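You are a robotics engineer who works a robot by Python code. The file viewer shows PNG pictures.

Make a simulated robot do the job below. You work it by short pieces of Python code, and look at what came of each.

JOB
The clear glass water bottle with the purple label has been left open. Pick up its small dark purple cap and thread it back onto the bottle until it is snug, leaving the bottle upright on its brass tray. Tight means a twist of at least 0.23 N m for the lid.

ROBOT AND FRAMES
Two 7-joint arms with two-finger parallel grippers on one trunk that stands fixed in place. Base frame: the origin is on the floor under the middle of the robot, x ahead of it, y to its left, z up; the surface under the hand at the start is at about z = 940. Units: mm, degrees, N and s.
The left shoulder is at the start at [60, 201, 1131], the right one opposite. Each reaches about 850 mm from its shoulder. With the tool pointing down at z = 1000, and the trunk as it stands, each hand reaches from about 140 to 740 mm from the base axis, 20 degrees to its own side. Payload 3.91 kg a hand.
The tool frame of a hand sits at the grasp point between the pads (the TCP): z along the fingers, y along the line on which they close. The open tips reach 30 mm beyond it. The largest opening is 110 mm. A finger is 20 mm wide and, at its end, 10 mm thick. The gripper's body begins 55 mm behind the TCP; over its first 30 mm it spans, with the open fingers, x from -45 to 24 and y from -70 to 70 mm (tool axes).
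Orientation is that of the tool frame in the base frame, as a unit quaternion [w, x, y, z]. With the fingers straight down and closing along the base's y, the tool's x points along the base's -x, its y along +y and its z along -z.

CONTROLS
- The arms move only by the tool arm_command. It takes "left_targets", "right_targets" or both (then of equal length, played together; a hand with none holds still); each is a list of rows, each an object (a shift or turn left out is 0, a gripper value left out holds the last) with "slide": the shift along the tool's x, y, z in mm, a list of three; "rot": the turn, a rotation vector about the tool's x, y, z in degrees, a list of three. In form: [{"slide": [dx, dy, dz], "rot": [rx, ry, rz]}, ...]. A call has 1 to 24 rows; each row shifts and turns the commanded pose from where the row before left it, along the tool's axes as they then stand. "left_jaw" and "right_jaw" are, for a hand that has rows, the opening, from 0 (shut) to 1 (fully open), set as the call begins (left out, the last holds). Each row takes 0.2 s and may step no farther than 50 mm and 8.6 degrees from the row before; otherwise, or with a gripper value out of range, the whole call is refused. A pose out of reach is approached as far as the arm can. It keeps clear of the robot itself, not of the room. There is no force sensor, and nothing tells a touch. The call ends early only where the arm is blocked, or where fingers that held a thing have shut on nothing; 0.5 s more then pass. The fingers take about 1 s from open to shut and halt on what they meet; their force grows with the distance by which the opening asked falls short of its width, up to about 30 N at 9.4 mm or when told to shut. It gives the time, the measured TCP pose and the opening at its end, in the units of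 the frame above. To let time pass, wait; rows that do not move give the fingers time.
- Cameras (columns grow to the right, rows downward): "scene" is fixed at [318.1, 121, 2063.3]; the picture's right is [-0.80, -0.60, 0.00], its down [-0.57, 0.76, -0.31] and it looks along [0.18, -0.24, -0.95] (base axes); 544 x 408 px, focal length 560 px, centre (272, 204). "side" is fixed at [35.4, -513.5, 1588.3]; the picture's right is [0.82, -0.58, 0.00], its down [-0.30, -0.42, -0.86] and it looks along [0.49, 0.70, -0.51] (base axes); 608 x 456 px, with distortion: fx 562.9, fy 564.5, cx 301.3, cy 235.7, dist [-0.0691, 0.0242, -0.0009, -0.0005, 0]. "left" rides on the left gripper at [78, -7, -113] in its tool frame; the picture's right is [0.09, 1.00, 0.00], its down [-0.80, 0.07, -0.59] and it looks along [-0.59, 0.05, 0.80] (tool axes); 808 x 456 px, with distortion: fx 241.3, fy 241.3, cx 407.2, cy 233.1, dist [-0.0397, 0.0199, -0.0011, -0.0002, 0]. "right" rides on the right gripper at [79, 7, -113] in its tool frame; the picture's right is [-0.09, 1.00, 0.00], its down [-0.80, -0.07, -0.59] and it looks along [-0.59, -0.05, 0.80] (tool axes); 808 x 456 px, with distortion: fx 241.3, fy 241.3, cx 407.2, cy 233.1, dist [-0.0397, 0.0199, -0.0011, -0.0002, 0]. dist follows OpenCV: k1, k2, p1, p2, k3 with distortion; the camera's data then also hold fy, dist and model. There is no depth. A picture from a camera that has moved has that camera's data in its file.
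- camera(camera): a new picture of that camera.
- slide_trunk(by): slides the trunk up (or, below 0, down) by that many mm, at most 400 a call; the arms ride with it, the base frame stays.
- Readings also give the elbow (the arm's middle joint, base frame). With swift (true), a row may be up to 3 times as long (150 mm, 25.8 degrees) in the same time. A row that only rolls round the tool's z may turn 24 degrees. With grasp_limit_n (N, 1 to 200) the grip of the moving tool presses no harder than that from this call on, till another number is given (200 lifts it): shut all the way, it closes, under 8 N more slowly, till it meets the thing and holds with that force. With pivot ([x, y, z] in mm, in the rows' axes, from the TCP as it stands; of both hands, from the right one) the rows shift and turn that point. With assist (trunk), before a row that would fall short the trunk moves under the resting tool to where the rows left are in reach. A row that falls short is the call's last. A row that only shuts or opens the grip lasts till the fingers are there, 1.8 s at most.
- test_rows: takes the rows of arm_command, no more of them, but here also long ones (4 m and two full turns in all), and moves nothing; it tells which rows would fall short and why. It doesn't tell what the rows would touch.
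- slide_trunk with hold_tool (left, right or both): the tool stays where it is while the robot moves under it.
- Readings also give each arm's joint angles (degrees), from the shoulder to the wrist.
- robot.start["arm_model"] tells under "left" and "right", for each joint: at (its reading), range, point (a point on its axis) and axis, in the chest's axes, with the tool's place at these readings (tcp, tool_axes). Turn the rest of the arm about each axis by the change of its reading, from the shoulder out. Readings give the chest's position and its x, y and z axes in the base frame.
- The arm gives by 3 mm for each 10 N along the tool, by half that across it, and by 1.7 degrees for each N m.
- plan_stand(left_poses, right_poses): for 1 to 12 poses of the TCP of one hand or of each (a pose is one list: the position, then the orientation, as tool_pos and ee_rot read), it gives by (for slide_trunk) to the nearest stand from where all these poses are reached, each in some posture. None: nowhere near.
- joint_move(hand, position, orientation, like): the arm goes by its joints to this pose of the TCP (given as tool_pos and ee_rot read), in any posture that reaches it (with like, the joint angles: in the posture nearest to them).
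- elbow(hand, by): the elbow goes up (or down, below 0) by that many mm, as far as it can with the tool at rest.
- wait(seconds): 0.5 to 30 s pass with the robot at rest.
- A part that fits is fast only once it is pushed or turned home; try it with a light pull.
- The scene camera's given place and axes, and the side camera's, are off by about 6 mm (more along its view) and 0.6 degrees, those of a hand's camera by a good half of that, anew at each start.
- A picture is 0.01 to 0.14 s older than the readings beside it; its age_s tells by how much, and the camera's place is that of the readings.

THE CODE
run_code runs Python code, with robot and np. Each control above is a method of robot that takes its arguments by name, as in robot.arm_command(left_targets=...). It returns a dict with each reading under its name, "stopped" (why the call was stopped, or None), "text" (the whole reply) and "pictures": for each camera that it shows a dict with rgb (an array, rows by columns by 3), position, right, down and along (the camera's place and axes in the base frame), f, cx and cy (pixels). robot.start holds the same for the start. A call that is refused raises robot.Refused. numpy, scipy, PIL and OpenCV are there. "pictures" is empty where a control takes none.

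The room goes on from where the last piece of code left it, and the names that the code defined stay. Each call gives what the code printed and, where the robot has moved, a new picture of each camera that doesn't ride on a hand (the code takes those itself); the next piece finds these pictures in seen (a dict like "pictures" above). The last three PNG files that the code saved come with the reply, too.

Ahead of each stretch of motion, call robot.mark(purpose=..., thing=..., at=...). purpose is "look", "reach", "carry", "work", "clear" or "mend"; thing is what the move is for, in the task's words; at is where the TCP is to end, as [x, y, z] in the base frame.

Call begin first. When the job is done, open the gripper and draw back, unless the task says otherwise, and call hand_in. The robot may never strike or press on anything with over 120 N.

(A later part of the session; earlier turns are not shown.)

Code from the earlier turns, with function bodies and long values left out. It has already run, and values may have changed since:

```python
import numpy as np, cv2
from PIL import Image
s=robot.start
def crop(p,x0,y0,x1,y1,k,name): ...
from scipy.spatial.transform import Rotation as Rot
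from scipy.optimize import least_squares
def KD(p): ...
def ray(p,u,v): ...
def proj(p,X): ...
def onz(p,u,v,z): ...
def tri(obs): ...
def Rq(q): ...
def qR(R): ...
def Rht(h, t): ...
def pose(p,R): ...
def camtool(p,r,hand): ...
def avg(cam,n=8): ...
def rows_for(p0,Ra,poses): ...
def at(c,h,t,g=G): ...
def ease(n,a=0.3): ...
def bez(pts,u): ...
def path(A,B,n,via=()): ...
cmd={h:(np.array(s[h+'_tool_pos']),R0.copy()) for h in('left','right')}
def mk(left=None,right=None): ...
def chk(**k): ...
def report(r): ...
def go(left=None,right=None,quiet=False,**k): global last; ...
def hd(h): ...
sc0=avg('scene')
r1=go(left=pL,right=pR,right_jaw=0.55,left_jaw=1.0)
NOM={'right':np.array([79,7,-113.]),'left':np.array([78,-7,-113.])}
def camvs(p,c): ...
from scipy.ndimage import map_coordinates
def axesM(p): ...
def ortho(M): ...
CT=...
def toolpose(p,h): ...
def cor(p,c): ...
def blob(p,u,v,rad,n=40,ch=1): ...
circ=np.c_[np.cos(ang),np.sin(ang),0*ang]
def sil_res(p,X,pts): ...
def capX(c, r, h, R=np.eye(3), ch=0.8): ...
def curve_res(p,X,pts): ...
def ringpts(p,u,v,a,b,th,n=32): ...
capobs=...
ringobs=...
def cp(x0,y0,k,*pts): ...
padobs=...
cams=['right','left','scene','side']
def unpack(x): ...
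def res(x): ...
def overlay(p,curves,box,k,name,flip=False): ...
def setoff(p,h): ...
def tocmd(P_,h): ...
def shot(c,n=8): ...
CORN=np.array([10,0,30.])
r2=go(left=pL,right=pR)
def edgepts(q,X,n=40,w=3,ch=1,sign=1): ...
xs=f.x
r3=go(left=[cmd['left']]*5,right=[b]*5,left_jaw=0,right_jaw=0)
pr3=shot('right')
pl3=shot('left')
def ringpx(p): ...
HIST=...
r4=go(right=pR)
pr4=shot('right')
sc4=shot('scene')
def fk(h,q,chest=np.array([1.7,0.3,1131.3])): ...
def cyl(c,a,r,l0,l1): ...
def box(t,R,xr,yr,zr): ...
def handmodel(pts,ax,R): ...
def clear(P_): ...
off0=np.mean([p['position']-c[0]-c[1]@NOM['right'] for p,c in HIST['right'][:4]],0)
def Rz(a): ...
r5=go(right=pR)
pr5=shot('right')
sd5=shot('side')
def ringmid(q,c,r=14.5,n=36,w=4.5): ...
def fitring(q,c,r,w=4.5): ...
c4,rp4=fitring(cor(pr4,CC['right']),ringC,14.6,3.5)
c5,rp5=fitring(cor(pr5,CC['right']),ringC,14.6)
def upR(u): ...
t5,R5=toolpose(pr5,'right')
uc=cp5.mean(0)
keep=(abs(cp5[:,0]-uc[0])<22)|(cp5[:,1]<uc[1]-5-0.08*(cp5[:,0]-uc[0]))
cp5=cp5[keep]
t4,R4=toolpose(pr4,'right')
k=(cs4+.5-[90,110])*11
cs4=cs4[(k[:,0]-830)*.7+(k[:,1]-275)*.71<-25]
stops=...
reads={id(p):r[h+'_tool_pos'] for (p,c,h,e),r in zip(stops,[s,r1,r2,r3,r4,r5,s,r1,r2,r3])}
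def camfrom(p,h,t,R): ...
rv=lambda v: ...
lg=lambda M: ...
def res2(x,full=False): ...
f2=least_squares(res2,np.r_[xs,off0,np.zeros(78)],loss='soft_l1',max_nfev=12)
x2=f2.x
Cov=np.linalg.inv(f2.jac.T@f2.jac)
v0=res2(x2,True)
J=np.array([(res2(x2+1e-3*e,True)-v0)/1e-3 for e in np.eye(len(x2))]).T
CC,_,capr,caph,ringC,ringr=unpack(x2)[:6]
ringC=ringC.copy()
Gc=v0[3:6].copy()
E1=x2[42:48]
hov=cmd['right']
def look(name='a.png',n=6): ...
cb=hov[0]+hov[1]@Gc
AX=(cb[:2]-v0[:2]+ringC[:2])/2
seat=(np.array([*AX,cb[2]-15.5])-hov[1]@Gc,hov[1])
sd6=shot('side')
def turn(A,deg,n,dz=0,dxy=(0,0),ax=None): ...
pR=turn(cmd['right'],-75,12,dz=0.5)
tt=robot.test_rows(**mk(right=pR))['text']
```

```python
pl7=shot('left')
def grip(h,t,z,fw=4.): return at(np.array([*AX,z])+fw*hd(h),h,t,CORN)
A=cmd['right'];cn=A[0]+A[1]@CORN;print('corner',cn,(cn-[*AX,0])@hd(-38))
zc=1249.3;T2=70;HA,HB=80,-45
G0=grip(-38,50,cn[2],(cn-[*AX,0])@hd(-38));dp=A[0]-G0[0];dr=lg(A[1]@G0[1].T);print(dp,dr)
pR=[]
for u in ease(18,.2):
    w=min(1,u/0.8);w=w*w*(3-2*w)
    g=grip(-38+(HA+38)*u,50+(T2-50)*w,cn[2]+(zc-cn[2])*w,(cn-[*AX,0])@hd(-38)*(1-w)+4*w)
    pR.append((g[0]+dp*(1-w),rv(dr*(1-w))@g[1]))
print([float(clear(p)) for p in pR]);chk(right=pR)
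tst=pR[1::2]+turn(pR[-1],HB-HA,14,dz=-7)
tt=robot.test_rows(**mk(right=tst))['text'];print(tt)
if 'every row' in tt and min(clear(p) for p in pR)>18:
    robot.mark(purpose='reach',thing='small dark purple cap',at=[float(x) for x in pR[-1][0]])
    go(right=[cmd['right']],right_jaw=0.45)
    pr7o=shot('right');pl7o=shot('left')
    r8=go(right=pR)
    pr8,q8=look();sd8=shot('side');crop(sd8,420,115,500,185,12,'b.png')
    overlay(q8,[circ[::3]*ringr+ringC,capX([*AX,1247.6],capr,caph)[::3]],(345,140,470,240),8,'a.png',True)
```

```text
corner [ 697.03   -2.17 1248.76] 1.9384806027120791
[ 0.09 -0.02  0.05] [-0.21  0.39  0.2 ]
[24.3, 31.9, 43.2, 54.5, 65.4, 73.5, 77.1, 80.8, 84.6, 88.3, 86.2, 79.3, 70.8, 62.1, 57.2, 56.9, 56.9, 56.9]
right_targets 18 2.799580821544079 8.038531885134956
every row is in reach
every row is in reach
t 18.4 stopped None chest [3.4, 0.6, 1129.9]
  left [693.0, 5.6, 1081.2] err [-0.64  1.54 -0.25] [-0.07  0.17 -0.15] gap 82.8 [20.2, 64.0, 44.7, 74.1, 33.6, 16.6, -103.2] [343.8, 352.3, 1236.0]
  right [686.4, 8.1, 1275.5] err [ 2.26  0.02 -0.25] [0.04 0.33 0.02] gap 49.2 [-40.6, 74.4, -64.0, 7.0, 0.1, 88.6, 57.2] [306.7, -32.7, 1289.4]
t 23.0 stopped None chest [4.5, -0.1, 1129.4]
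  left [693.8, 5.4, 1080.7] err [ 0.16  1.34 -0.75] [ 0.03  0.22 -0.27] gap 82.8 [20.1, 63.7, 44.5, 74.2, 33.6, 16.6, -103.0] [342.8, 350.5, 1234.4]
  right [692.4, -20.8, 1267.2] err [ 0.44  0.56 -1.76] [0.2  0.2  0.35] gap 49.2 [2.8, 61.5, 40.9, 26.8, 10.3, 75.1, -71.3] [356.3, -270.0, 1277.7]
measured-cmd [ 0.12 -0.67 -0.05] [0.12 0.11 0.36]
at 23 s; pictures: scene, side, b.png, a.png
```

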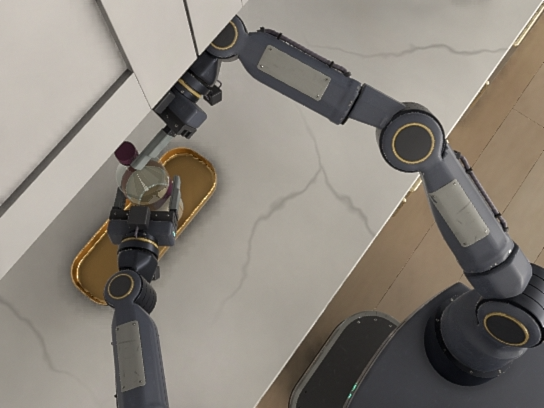

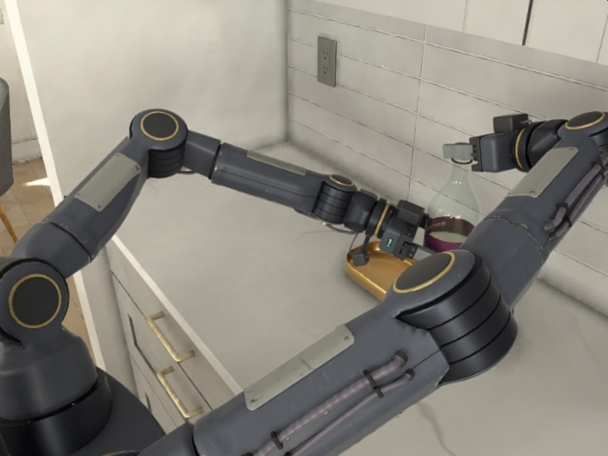

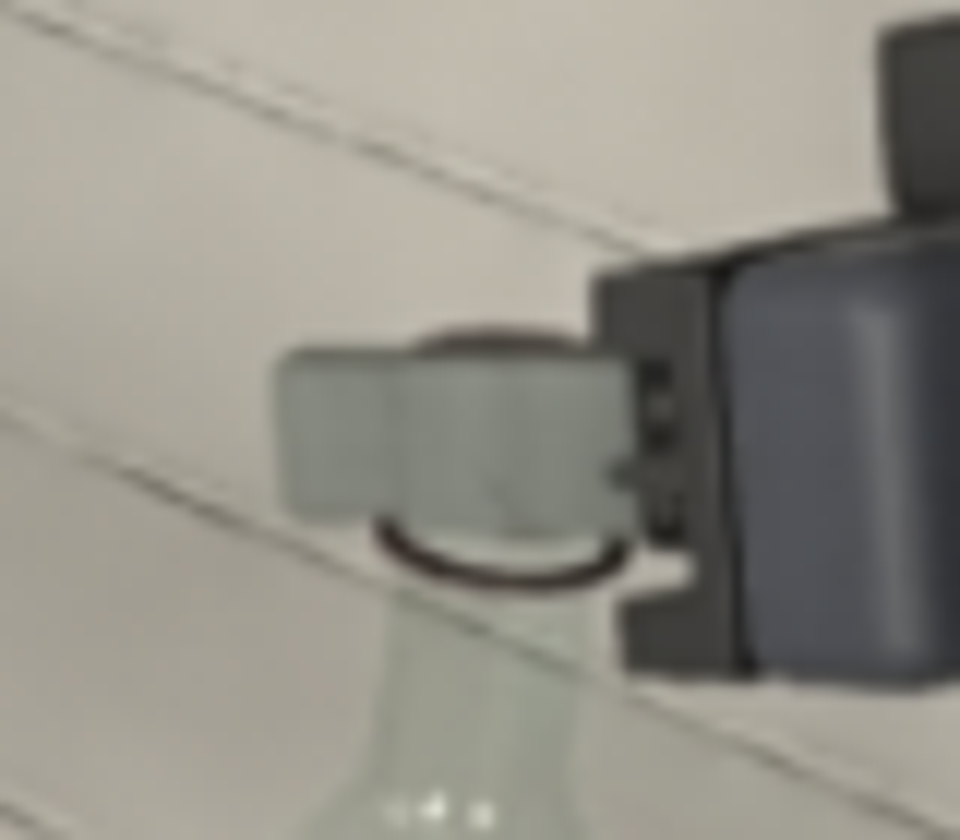

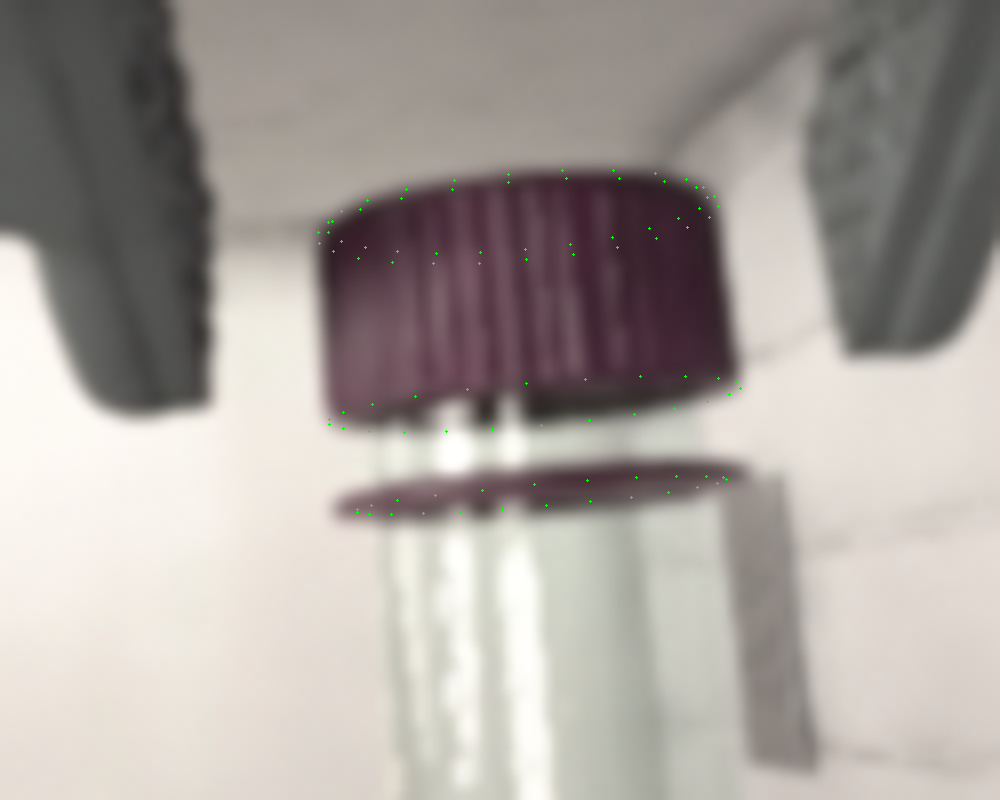

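```python
def gapfit(q):
    c=np.array([*AX,capz])
    for it in range(2):
        pts=edgepts(q,capX(c,capr,caph),n=60,w=3);m=pts.mean(0);pts=pts[(pts[:,1]>m[1]+3)&(abs(pts[:,0]-m[0])<20)]
        c[2]=least_squares(lambda z:sil_res(q,capX([*AX,z[0]],capr,caph),pts),[c[2]],loss='soft_l1').x[0]
    u,v=proj(q,ringC)[0];vs=np.arange(v-7,v+45,.05)
    g=np.mean([map_coordinates(q['f32'][...,1],[vs-0.09*du,0*vs+u+du],order=3) for du in range(-8,9)],0);d=np.gradient(g)
    return round(c[2],2),'ring bottom to cap top px',round(vs[400+np.argmax(d[400:])]-vs[np.argmin(d[:160])],2)
def bgshift(a,b,boxes):
    out=[]
    for x0,y0,x1,y1 in boxes:
        A=a['f32'][y0:y1,x0:x1].mean(2);B=b['f32'][y0:y1,x0:x1].mean(2)
        W=np.eye(2,3,dtype=np.float32)
        try: _,W=cv2.findTransformECC(A,B,W,cv2.MOTION_TRANSLATION,(3,100,1e-6),None,5);out.append(W[:,2].round(2))
        except Exception as e: out.append(None)
    return out
LB=[(90,190,190,260),(540,60,700,200),(400,130,510,250)]
capz=1247.6;print(gapfit(q8));pl8=shot('left')
pR=turn(cmd['right'],HB-HA,18,dz=-1.3)
robot.mark(purpose='work',thing='small dark purple cap',at=[float(x) for x in pR[-1][0]])
go(right=[cmd['right']],right_jaw=0,grasp_limit_n=20)
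r9=go(right=pR)
pr9,q9=look();sd9=shot('side');crop(sd9,420,115,500,185,12,'b.png');pl9=shot('left')
capz-=1.3;print(gapfit(q9));print('left',bgshift(pl8,pl9,LB))
Image.fromarray(np.vstack([pl9['rgb'],pr9['rgb']])).save('c.png')
```

```text
(np.float64(1247.52), 'ring bottom to cap top px', np.float64(42.75))
t 24.3 stopped None chest [4.5, -0.2, 1129.4]
  left [693.7, 5.2, 1080.7] err [ 0.06  1.14 -0.75] [ 0.04  0.04 -0.21] gap 82.8 [20.1, 63.7, 44.5, 74.2, 33.6, 16.7, -103.0] [342.8, 350.5, 1234.4]
  right [693.6, -23.0, 1269.4] err [ 1.64 -1.64  0.44] [0.09 0.33 0.33] gap 31.8 [3.0, 61.3, 40.9, 27.0, 10.3, 75.0, -71.1] [358.4, -272.2, 1277.4]
t 28.3 stopped None chest [1.7, 0.6, 1130.1]
  left [693.3, 4.9, 1080.8] err [-0.34  0.84 -0.65] [-0.11 -0.09 -0.07] gap 83.0 [20.2, 64.2, 44.9, 74.1, 33.5, 16.6, -103.5] [346.8, 350.5, 1232.5]
  right [679.4, 15.7, 1267.5] err [-1.48  1.91 -0.16] [ 0.19 -0.42  0.01] gap 31.8 [-53.7, 85.9, -102.0, 29.0, 16.8, 73.9, 65.1] [262.2, 45.0, 1248.4]
measured-cmd [-2.22  1.35  0.04] [ 0.18 -0.46  0.06]
(np.float64(1244.76), 'ring bottom to cap top px', np.float64(40.15))
left [array([ 2.45, -0.98], dtype=float32), array([ 5.07, -1.54], dtype=float32), array([0.22, 0.86], dtype=float32)]
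at 28 s; pictures: scene, side, a.png, b.png, c.png
```

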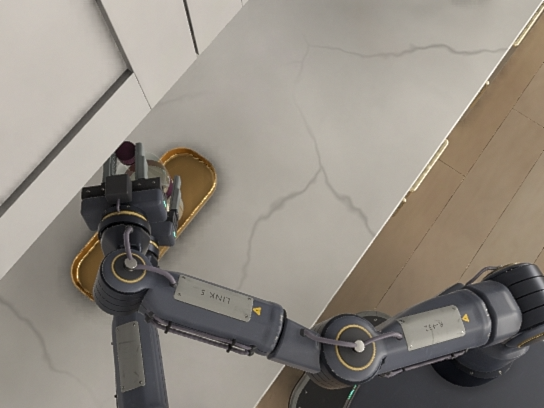

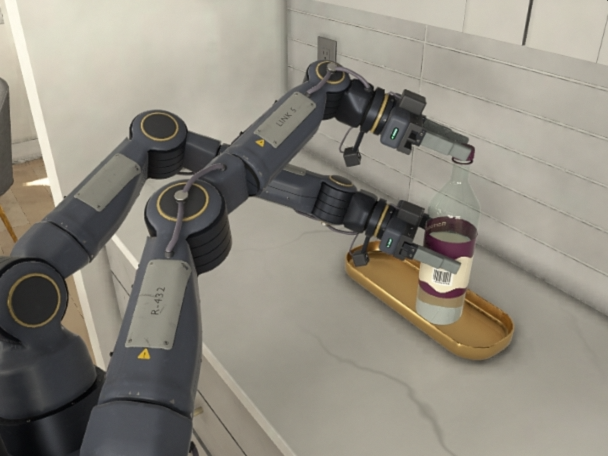

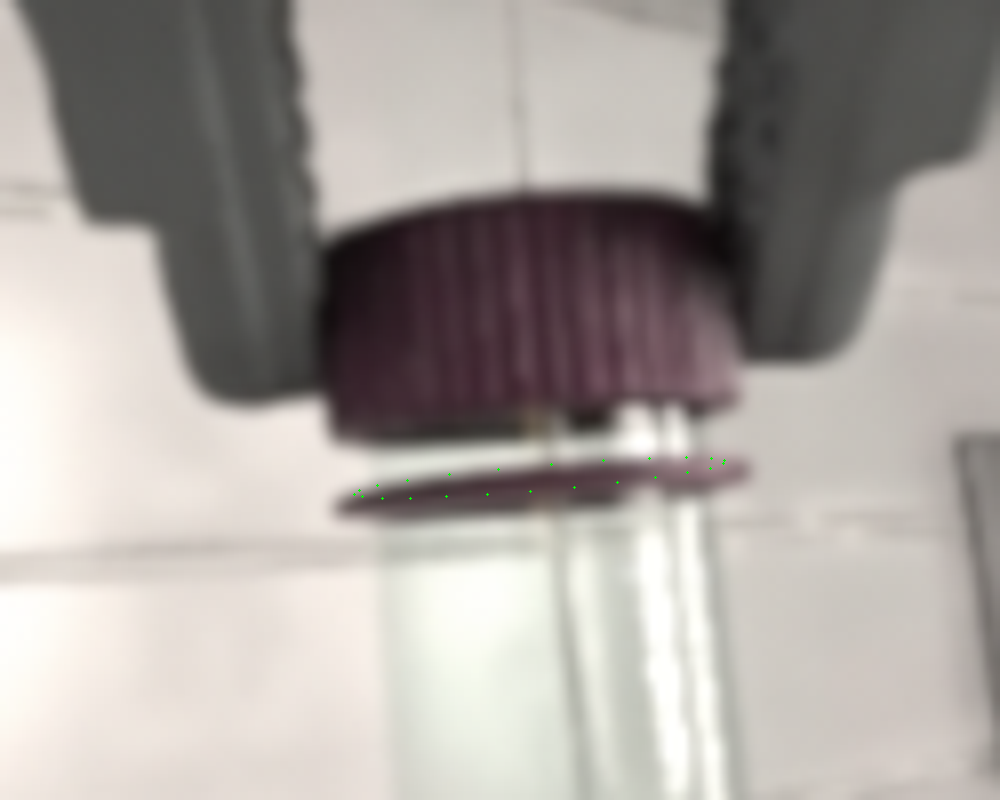

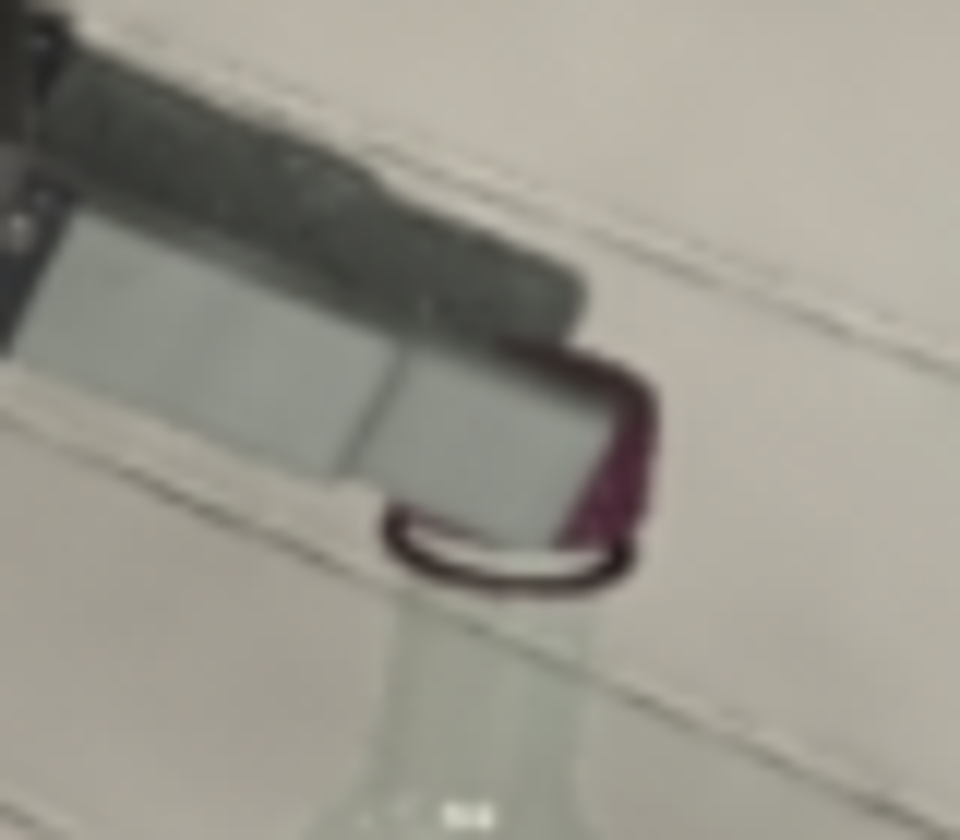

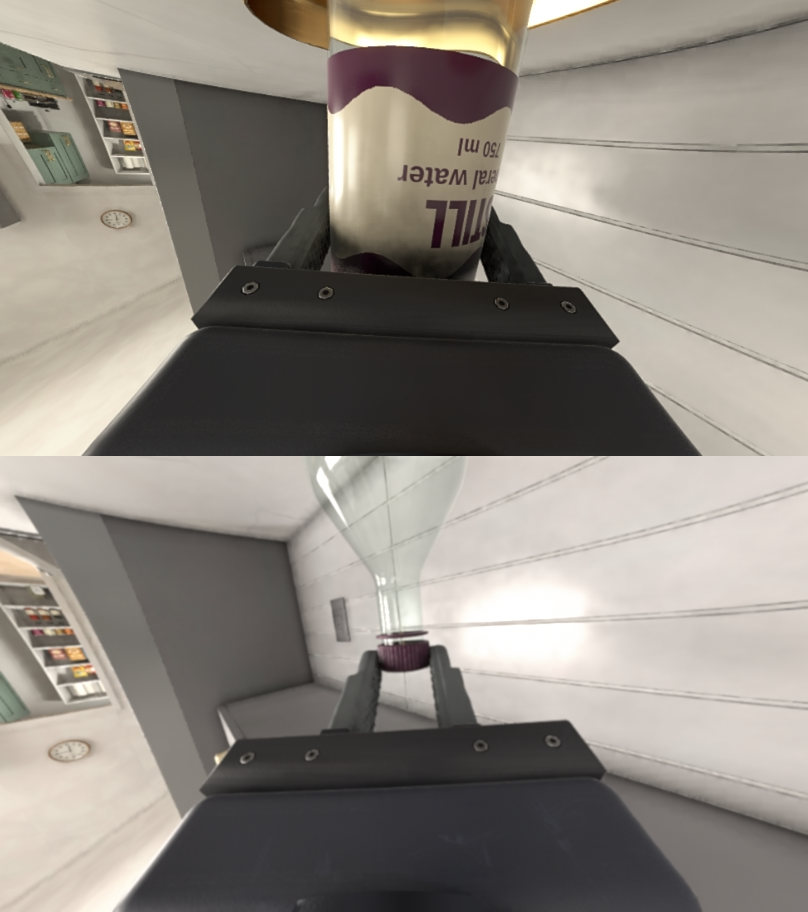

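```python
def yaw_between(a,b,box):
    d=bgshift(a,b,[box])[0];c=np.array([(box[0]+box[2])/2,(box[1]+box[3])/2])
    r0_=ray(a,*c)[1];r1_=ray(a,*(c+d))[1]
    return round(float(np.degrees(np.arctan2(r0_[1],r0_[0])-np.arctan2(r1_[1],r1_[0]))),3)  # camera yaw, b minus a
RBX=(35,272,105,318);LBX=(92,200,142,238)
def back(z,fw=5.,ha=HA):
    A=cmd['right'];h0=np.degrees(np.arctan2(A[1][1,2],A[1][0,2]));cn=A[0]+A[1]@CORN;f0=(cn-[*AX,0])@hd(h0)
    return [grip(h0+(ha-h0)*u,T2,cn[2]+(z-cn[2])*u,f0+(fw-f0)*u) for u in ease(int(np.ceil((ha-h0)/7.2)),.2)]
capz=1246.1
pB=back(capz+1.2)
robot.mark(purpose='reach',thing='small dark purple cap',at=[float(x) for x in pB[-1][0]])
go(right=[cmd['right']],right_jaw=0.45,quiet=True)
pr9o=shot('right');pl9o=shot('left');print('spring-back right',yaw_between(pr9,pr9o,RBX),'left',yaw_between(pl9,pl9o,LBX))
r=go(right=pB)
pr10,q10=look('b.png');print(gapfit(q10))
if not r['stopped']:
    pR=turn(cmd['right'],HB-HA,18,dz=-1.4)
    robot.mark(purpose='work',thing='small dark purple cap',at=[float(x) for x in pR[-1][0]])
    go(right=[cmd['right']],right_jaw=0,quiet=True)
    r11=go(right=pR)
    pr11,q11=look();pl11=shot('left')
    capz-=1.4;print(gapfit(q11));print('left',bgshift(pl9,pl11,LB))
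    print('yaw vs last stroke end: right',yaw_between(pr9,pr11,RBX),'left',yaw_between(pl9,pl11,LBX))
```

```text
spring-back right 0.128 left 0.145
t 33.9 stopped None chest [2.5, 0.4, 1131.4]
  left [693.7, 5.5, 1080.7] err [ 0.06  1.44 -0.75] [-0.11  0.09 -0.12] gap 83.0 [20.3, 64.0, 44.7, 74.2, 33.5, 16.5, -103.2] [344.7, 350.8, 1232.3]
  right [692.6, -22.4, 1265.8] err [ 0.47 -2.03 -1.16] [0.3  0.13 0.01] gap 49.9 [3.5, 61.6, 41.7, 27.8, 9.7, 74.2, -71.5] [357.2, -272.5, 1273.9]
measured-cmd [-0.04 -1.63 -1.13] [0.22 0.11 0.14]
(np.float64(1246.68), 'ring bottom to cap top px', np.float64(40.8))
t 39.1 stopped None chest [2.6, 1.9, 1132.1]
  left [692.9, 4.8, 1081.7] err [-0.74  0.74  0.25] [-0.24 -0.16 -0.8 ] gap 83.0 [20.0, 64.2, 44.5, 73.6, 33.3, 17.7, -103.2] [344.4, 351.2, 1232.2]
  right [682.2, 13.4, 1266.6] err [0.62 0.32 1.04] [0.05 0.2  0.8 ] gap 32.1 [-53.5, 86.4, -104.0, 29.6, 19.6, 73.2, 63.5] [262.1, 45.1, 1244.4]
measured-cmd [ 0.26 -1.1  -0.13] [0.06 0.23 0.68]
(np.float64(1244.83), 'ring bottom to cap top px', np.float64(40.05))
left [array([ 4.87, -0.94], dtype=float32), array([1.25, 0.43], dtype=float32), array([0.35, 0.11], dtype=float32)]
yaw vs last stroke end: right 0.728 left -0.617
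at 39 s; pictures: scene, side, b.png, a.png
```

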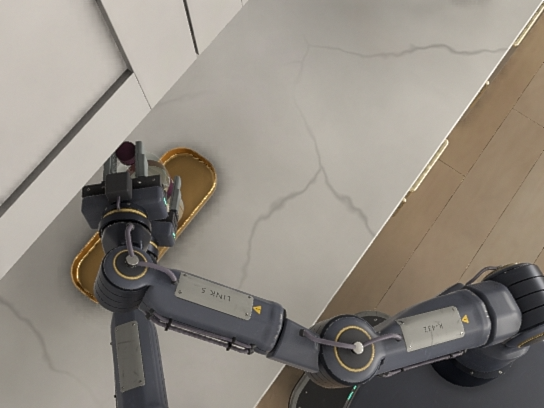

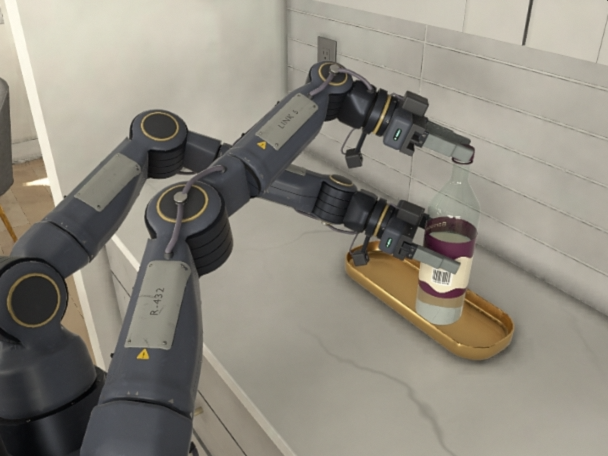

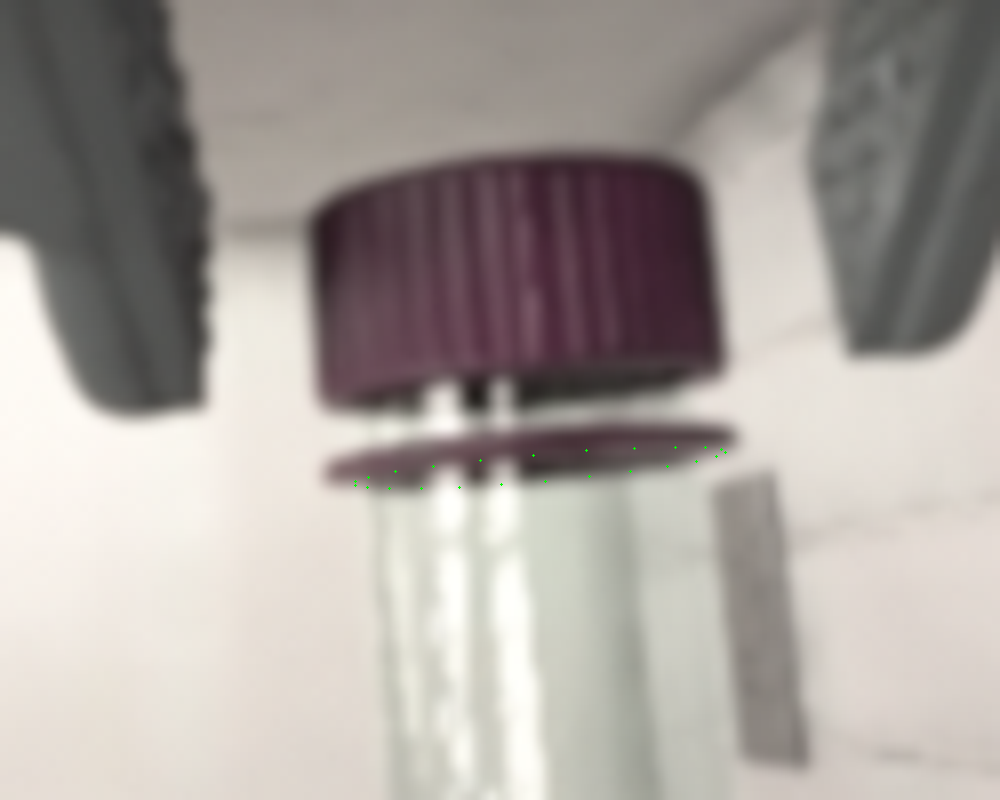

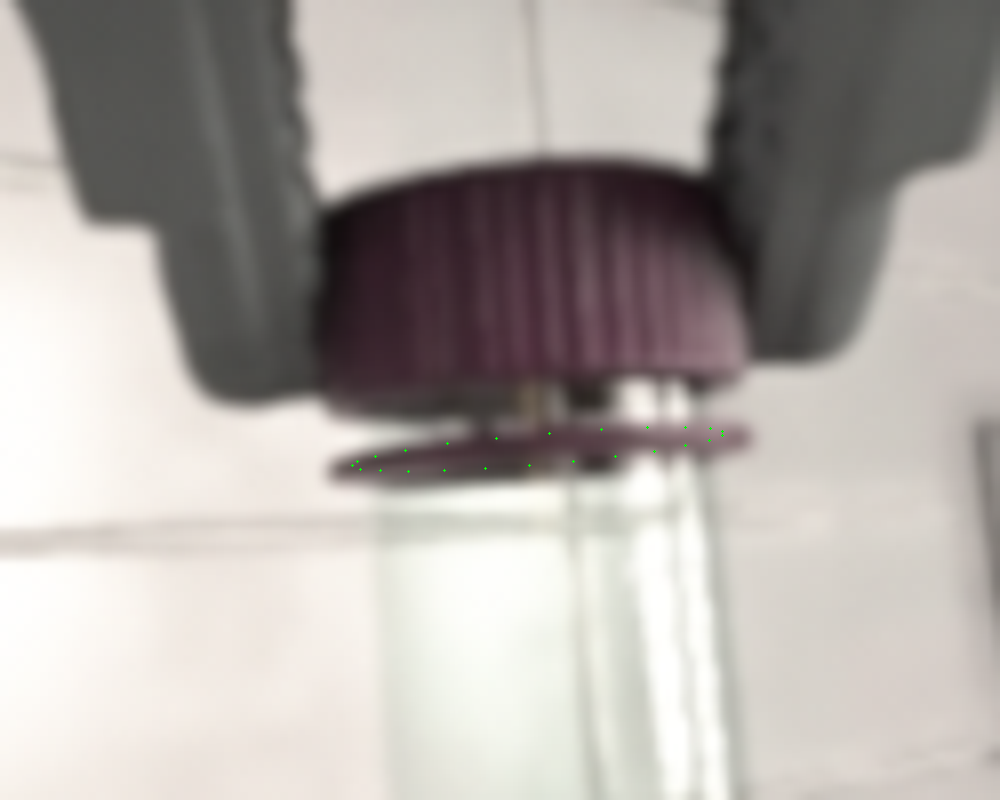

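```python
robot.mark(purpose='clear',thing='small dark purple cap',at=[float(x) for x in cmd['right'][0]])
r12=go(right=[cmd['right']],right_jaw=0.7)
pr12,q12=look();pl12=shot('left')
for bx in(RBX,(20,130,80,240)): y=yaw_between(pr11,pr12,bx);print('right spring-back',y,'Nm',round(y/1.7,2))
for bx in(LBX,(40,90,140,180)): y=yaw_between(pl11,pl12,bx);print('left spring-back',y,'Nm',round(y/1.7,2))
print(gapfit(q12),'label shift since grip',bgshift(pl3,pl12,LB[2:]))
im=pr5['f32'][140:190,370:435].mean(2)[::-1,::-1];im=np.clip((im-165)/(225-165),0,1)*255
q5=cor(camfrom(pr5,'right',*hov),CC['right']);q5['rgb']=np.clip((pr5['f32']-150)/(230-150)*255,0,255).astype(np.uint8)
overlay(q5,[circ[::3]*ringr+ringC,circ[::3]*13+[*ringC[:2],1258]],(360,135,445,220),11,'b.png',True)
```

```text
t 40.5 stopped None chest [2.8, 1.7, 1132.1]
  left [692.9, 4.4, 1081.5] err [-0.74  0.34  0.05] [-0.36 -0.04 -0.15] gap 83.0 [20.4, 64.3, 45.1, 74.1, 33.5, 16.5, -103.5] [347.0, 354.7, 1232.6]
  right [681.7, 12.6, 1264.8] err [ 0.12 -0.48 -0.76] [ 0.11  0.06 -0.03] gap 76.6 [-53.0, 86.6, -104.1, 28.8, 19.3, 74.2, 64.2] [261.6, 44.6, 1239.1]
measured-cmd [-0.2  -1.55 -0.84] [-0.05  0.03 -0.1 ]
right spring-back -0.812 Nm -0.48
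right spring-back -0.761 Nm -0.45
left spring-back 0.731 Nm 0.43
left spring-back 0.682 Nm 0.4
(np.float64(1246.47), 'ring bottom to cap top px', np.float64(40.45)) label shift since grip [array([0.52, 0.58], dtype=float32)]
at 41 s; pictures: scene, side, a.png, b.png
```

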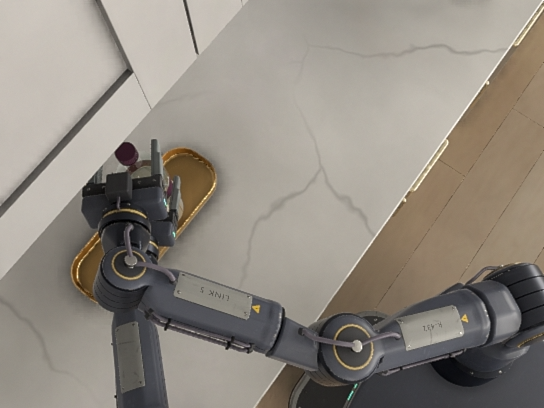

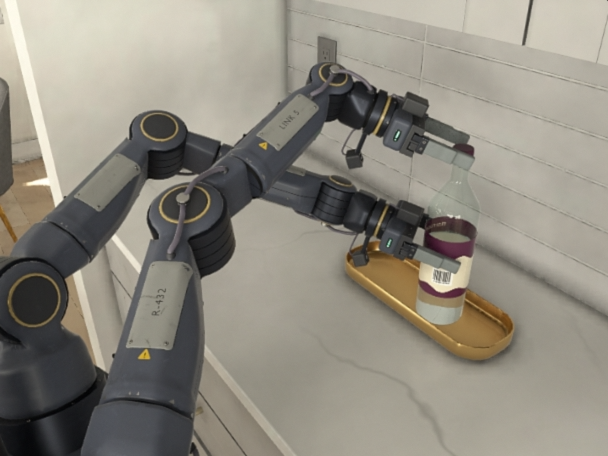

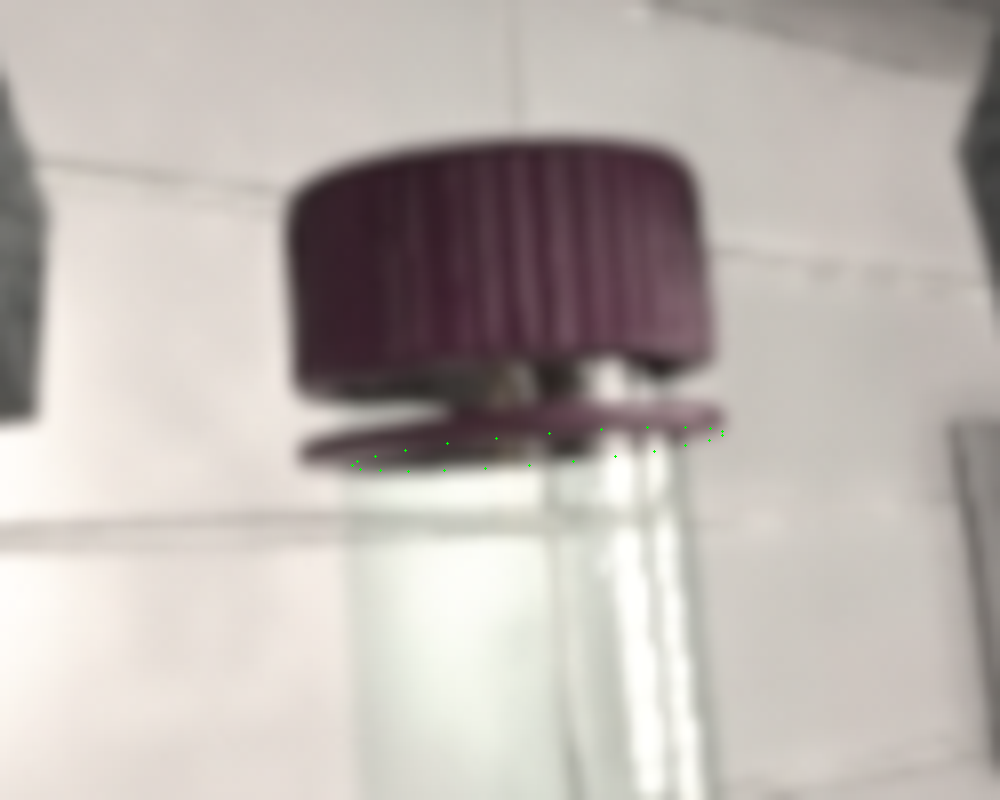

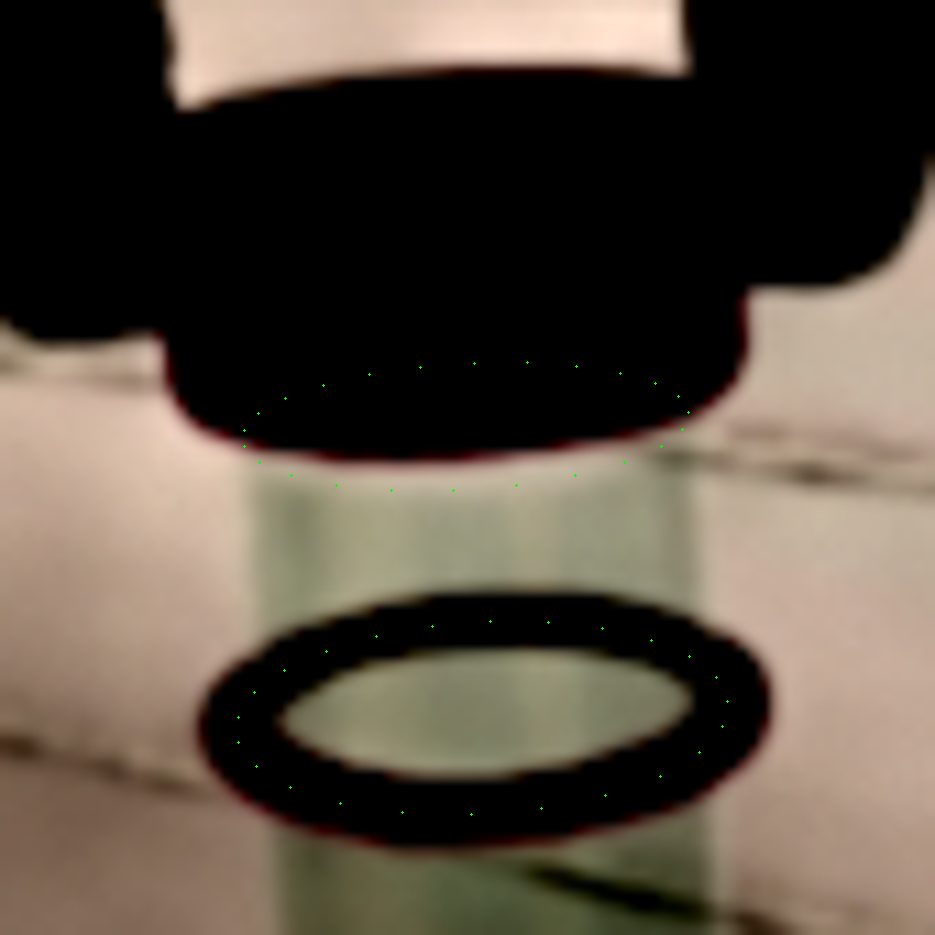

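```python
A=cmd['right'];L=cmd['left']
eR=(np.array([510,-90,1280.]),Rht(-5,70));eL=(L[0]-200*L[1][:,2]+[-25,0,0],L[1])
pR=path(A,eR,12,via=[A[0]+90*hd(155)+[0,0,10]]);pL=path(L,eL,12,via=[L[0]-140*L[1][:,2]])
print([float(clear(p)) for p in pR])
print([(R.T@(np.array([*AX,1253])-p)).round() for p,R in pR[:6]])
print([(R.T@(np.array([*AX,1080])-p)).round() for p,R in pL[:7]])
tt=robot.test_rows(**mk(left=pL,right=pR))['text'];chk(left=pL,right=pR)
if 'every row' in tt:
    robot.mark(purpose='clear',thing='clear glass water bottle',at=[float(x) for x in eL[0]])
    go(left=[L],left_jaw=1.0,quiet=True)
    r13=go(left=pL,right=pR)
    sd13=shot('side');sc13=shot('scene');pr13=shot('right');pl13=shot('left')
    Image.fromarray(np.hstack([sc0['rgb'][130:320,60:230],sc13['rgb'][130:320,60:230]])).resize((1360,760),Image.BICUBIC).save('a.png')
    Image.fromarray(np.vstack([pr13['rgb'][::-1,::-1],pl13['rgb'][::-1,::-1]])).save('b.png')
    print('cabinet, tray shift px',bgshift(sc0,sc13,[(90,30,150,100),(65,240,130,310)]))
```

```text
[86.8, 96.4, 98.3, 103.9, 110.9, 117.4, 125.8, 137.1, 150.4, 163.6, 173.2, 176.7]
[array([ 4.,  1., 27.]), array([ 2.,  4., 37.]), array([-1., 10., 51.]), array([-5., 16., 65.]), array([-8., 25., 79.]), array([-11.,  35.,  93.])]
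[array([ 0., -1., 12.]), array([ 0., -1., 29.]), array([-0., -1., 54.]), array([-0.,  0., 80.]), array([ -1.,   2., 105.]), array([ -1.,   4., 129.]), array([ -1.,   6., 151.])]
left_targets 12 26.375318707191486 8.884423496500742e-15
right_targets 12 28.109230026266893 4.2627291584838
every row is in reach
t 45.9 stopped None chest [0.1, 0.5, 1131.5]
  left [559.7, 161.5, 1134.1] err [ 1.42 -1.    0.51] [-0.44  0.   -0.22] gap 109.8 [55.3, 42.3, 59.1, 102.5, 38.3, 26.3, -108.7] [187.7, 463.1, 1304.4]
  right [509.8, -91.3, 1279.3] err [-0.2 -1.3 -0.7] [0.09 0.29 0.3 ] gap 76.6 [-100.6, 38.7, -88.2, 113.0, -57.1, 8.3, 80.2] [23.4, -96.9, 1450.7]
cabinet, tray shift px [array([-0.03,  0.05], dtype=float32), array([-0.05, -0.05], dtype=float32)]
at 46 s; pictures: scene, side, a.png, b.png
```

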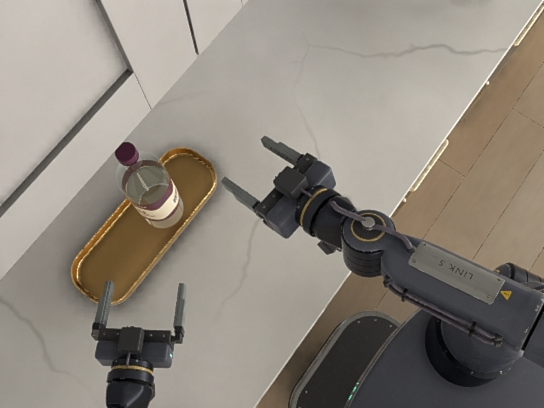

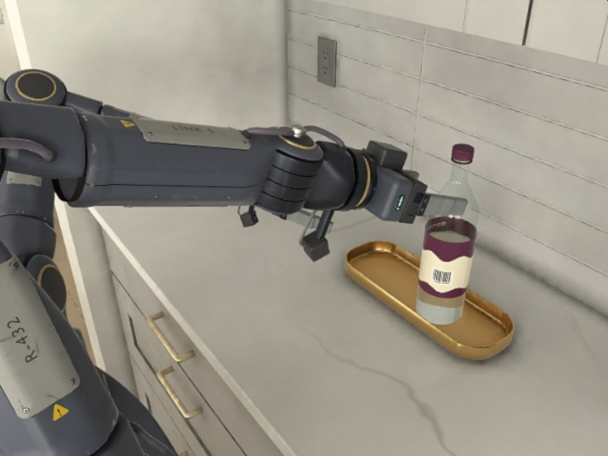

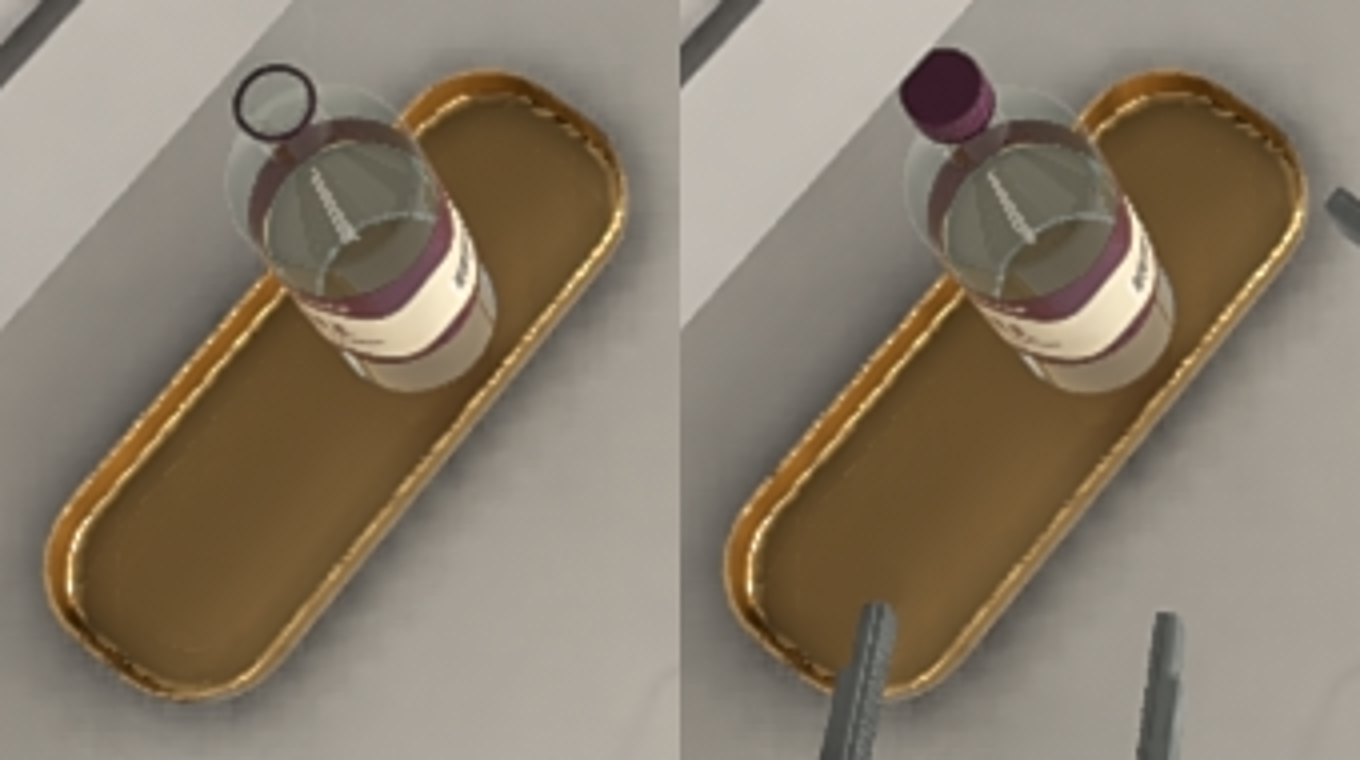

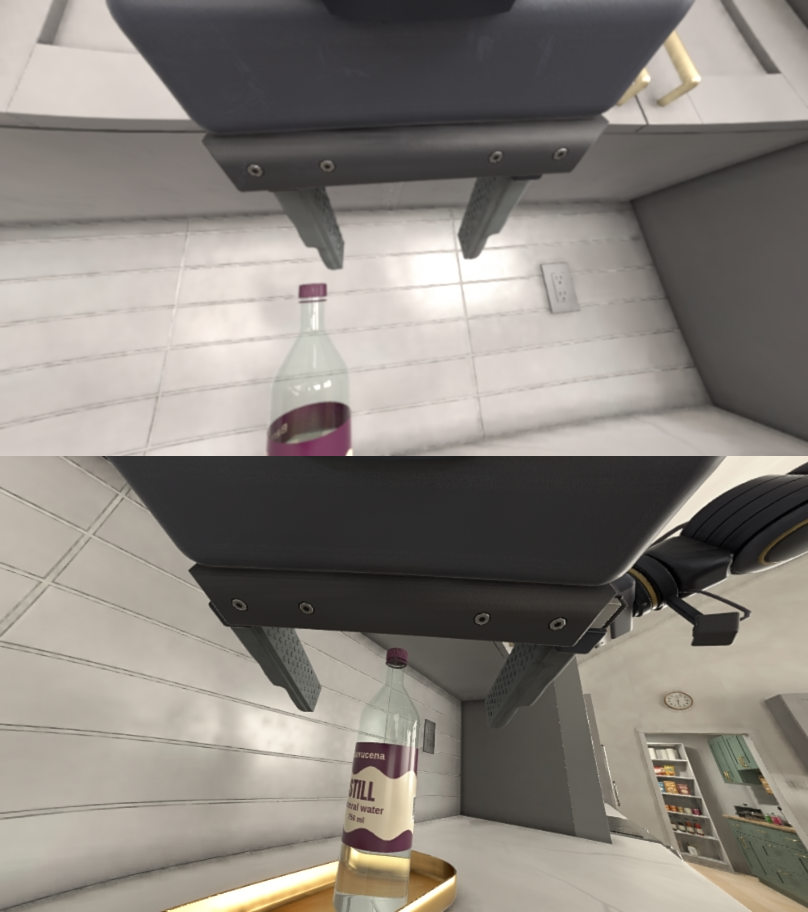

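Request:
hand_in()

```text
Handed in.
```

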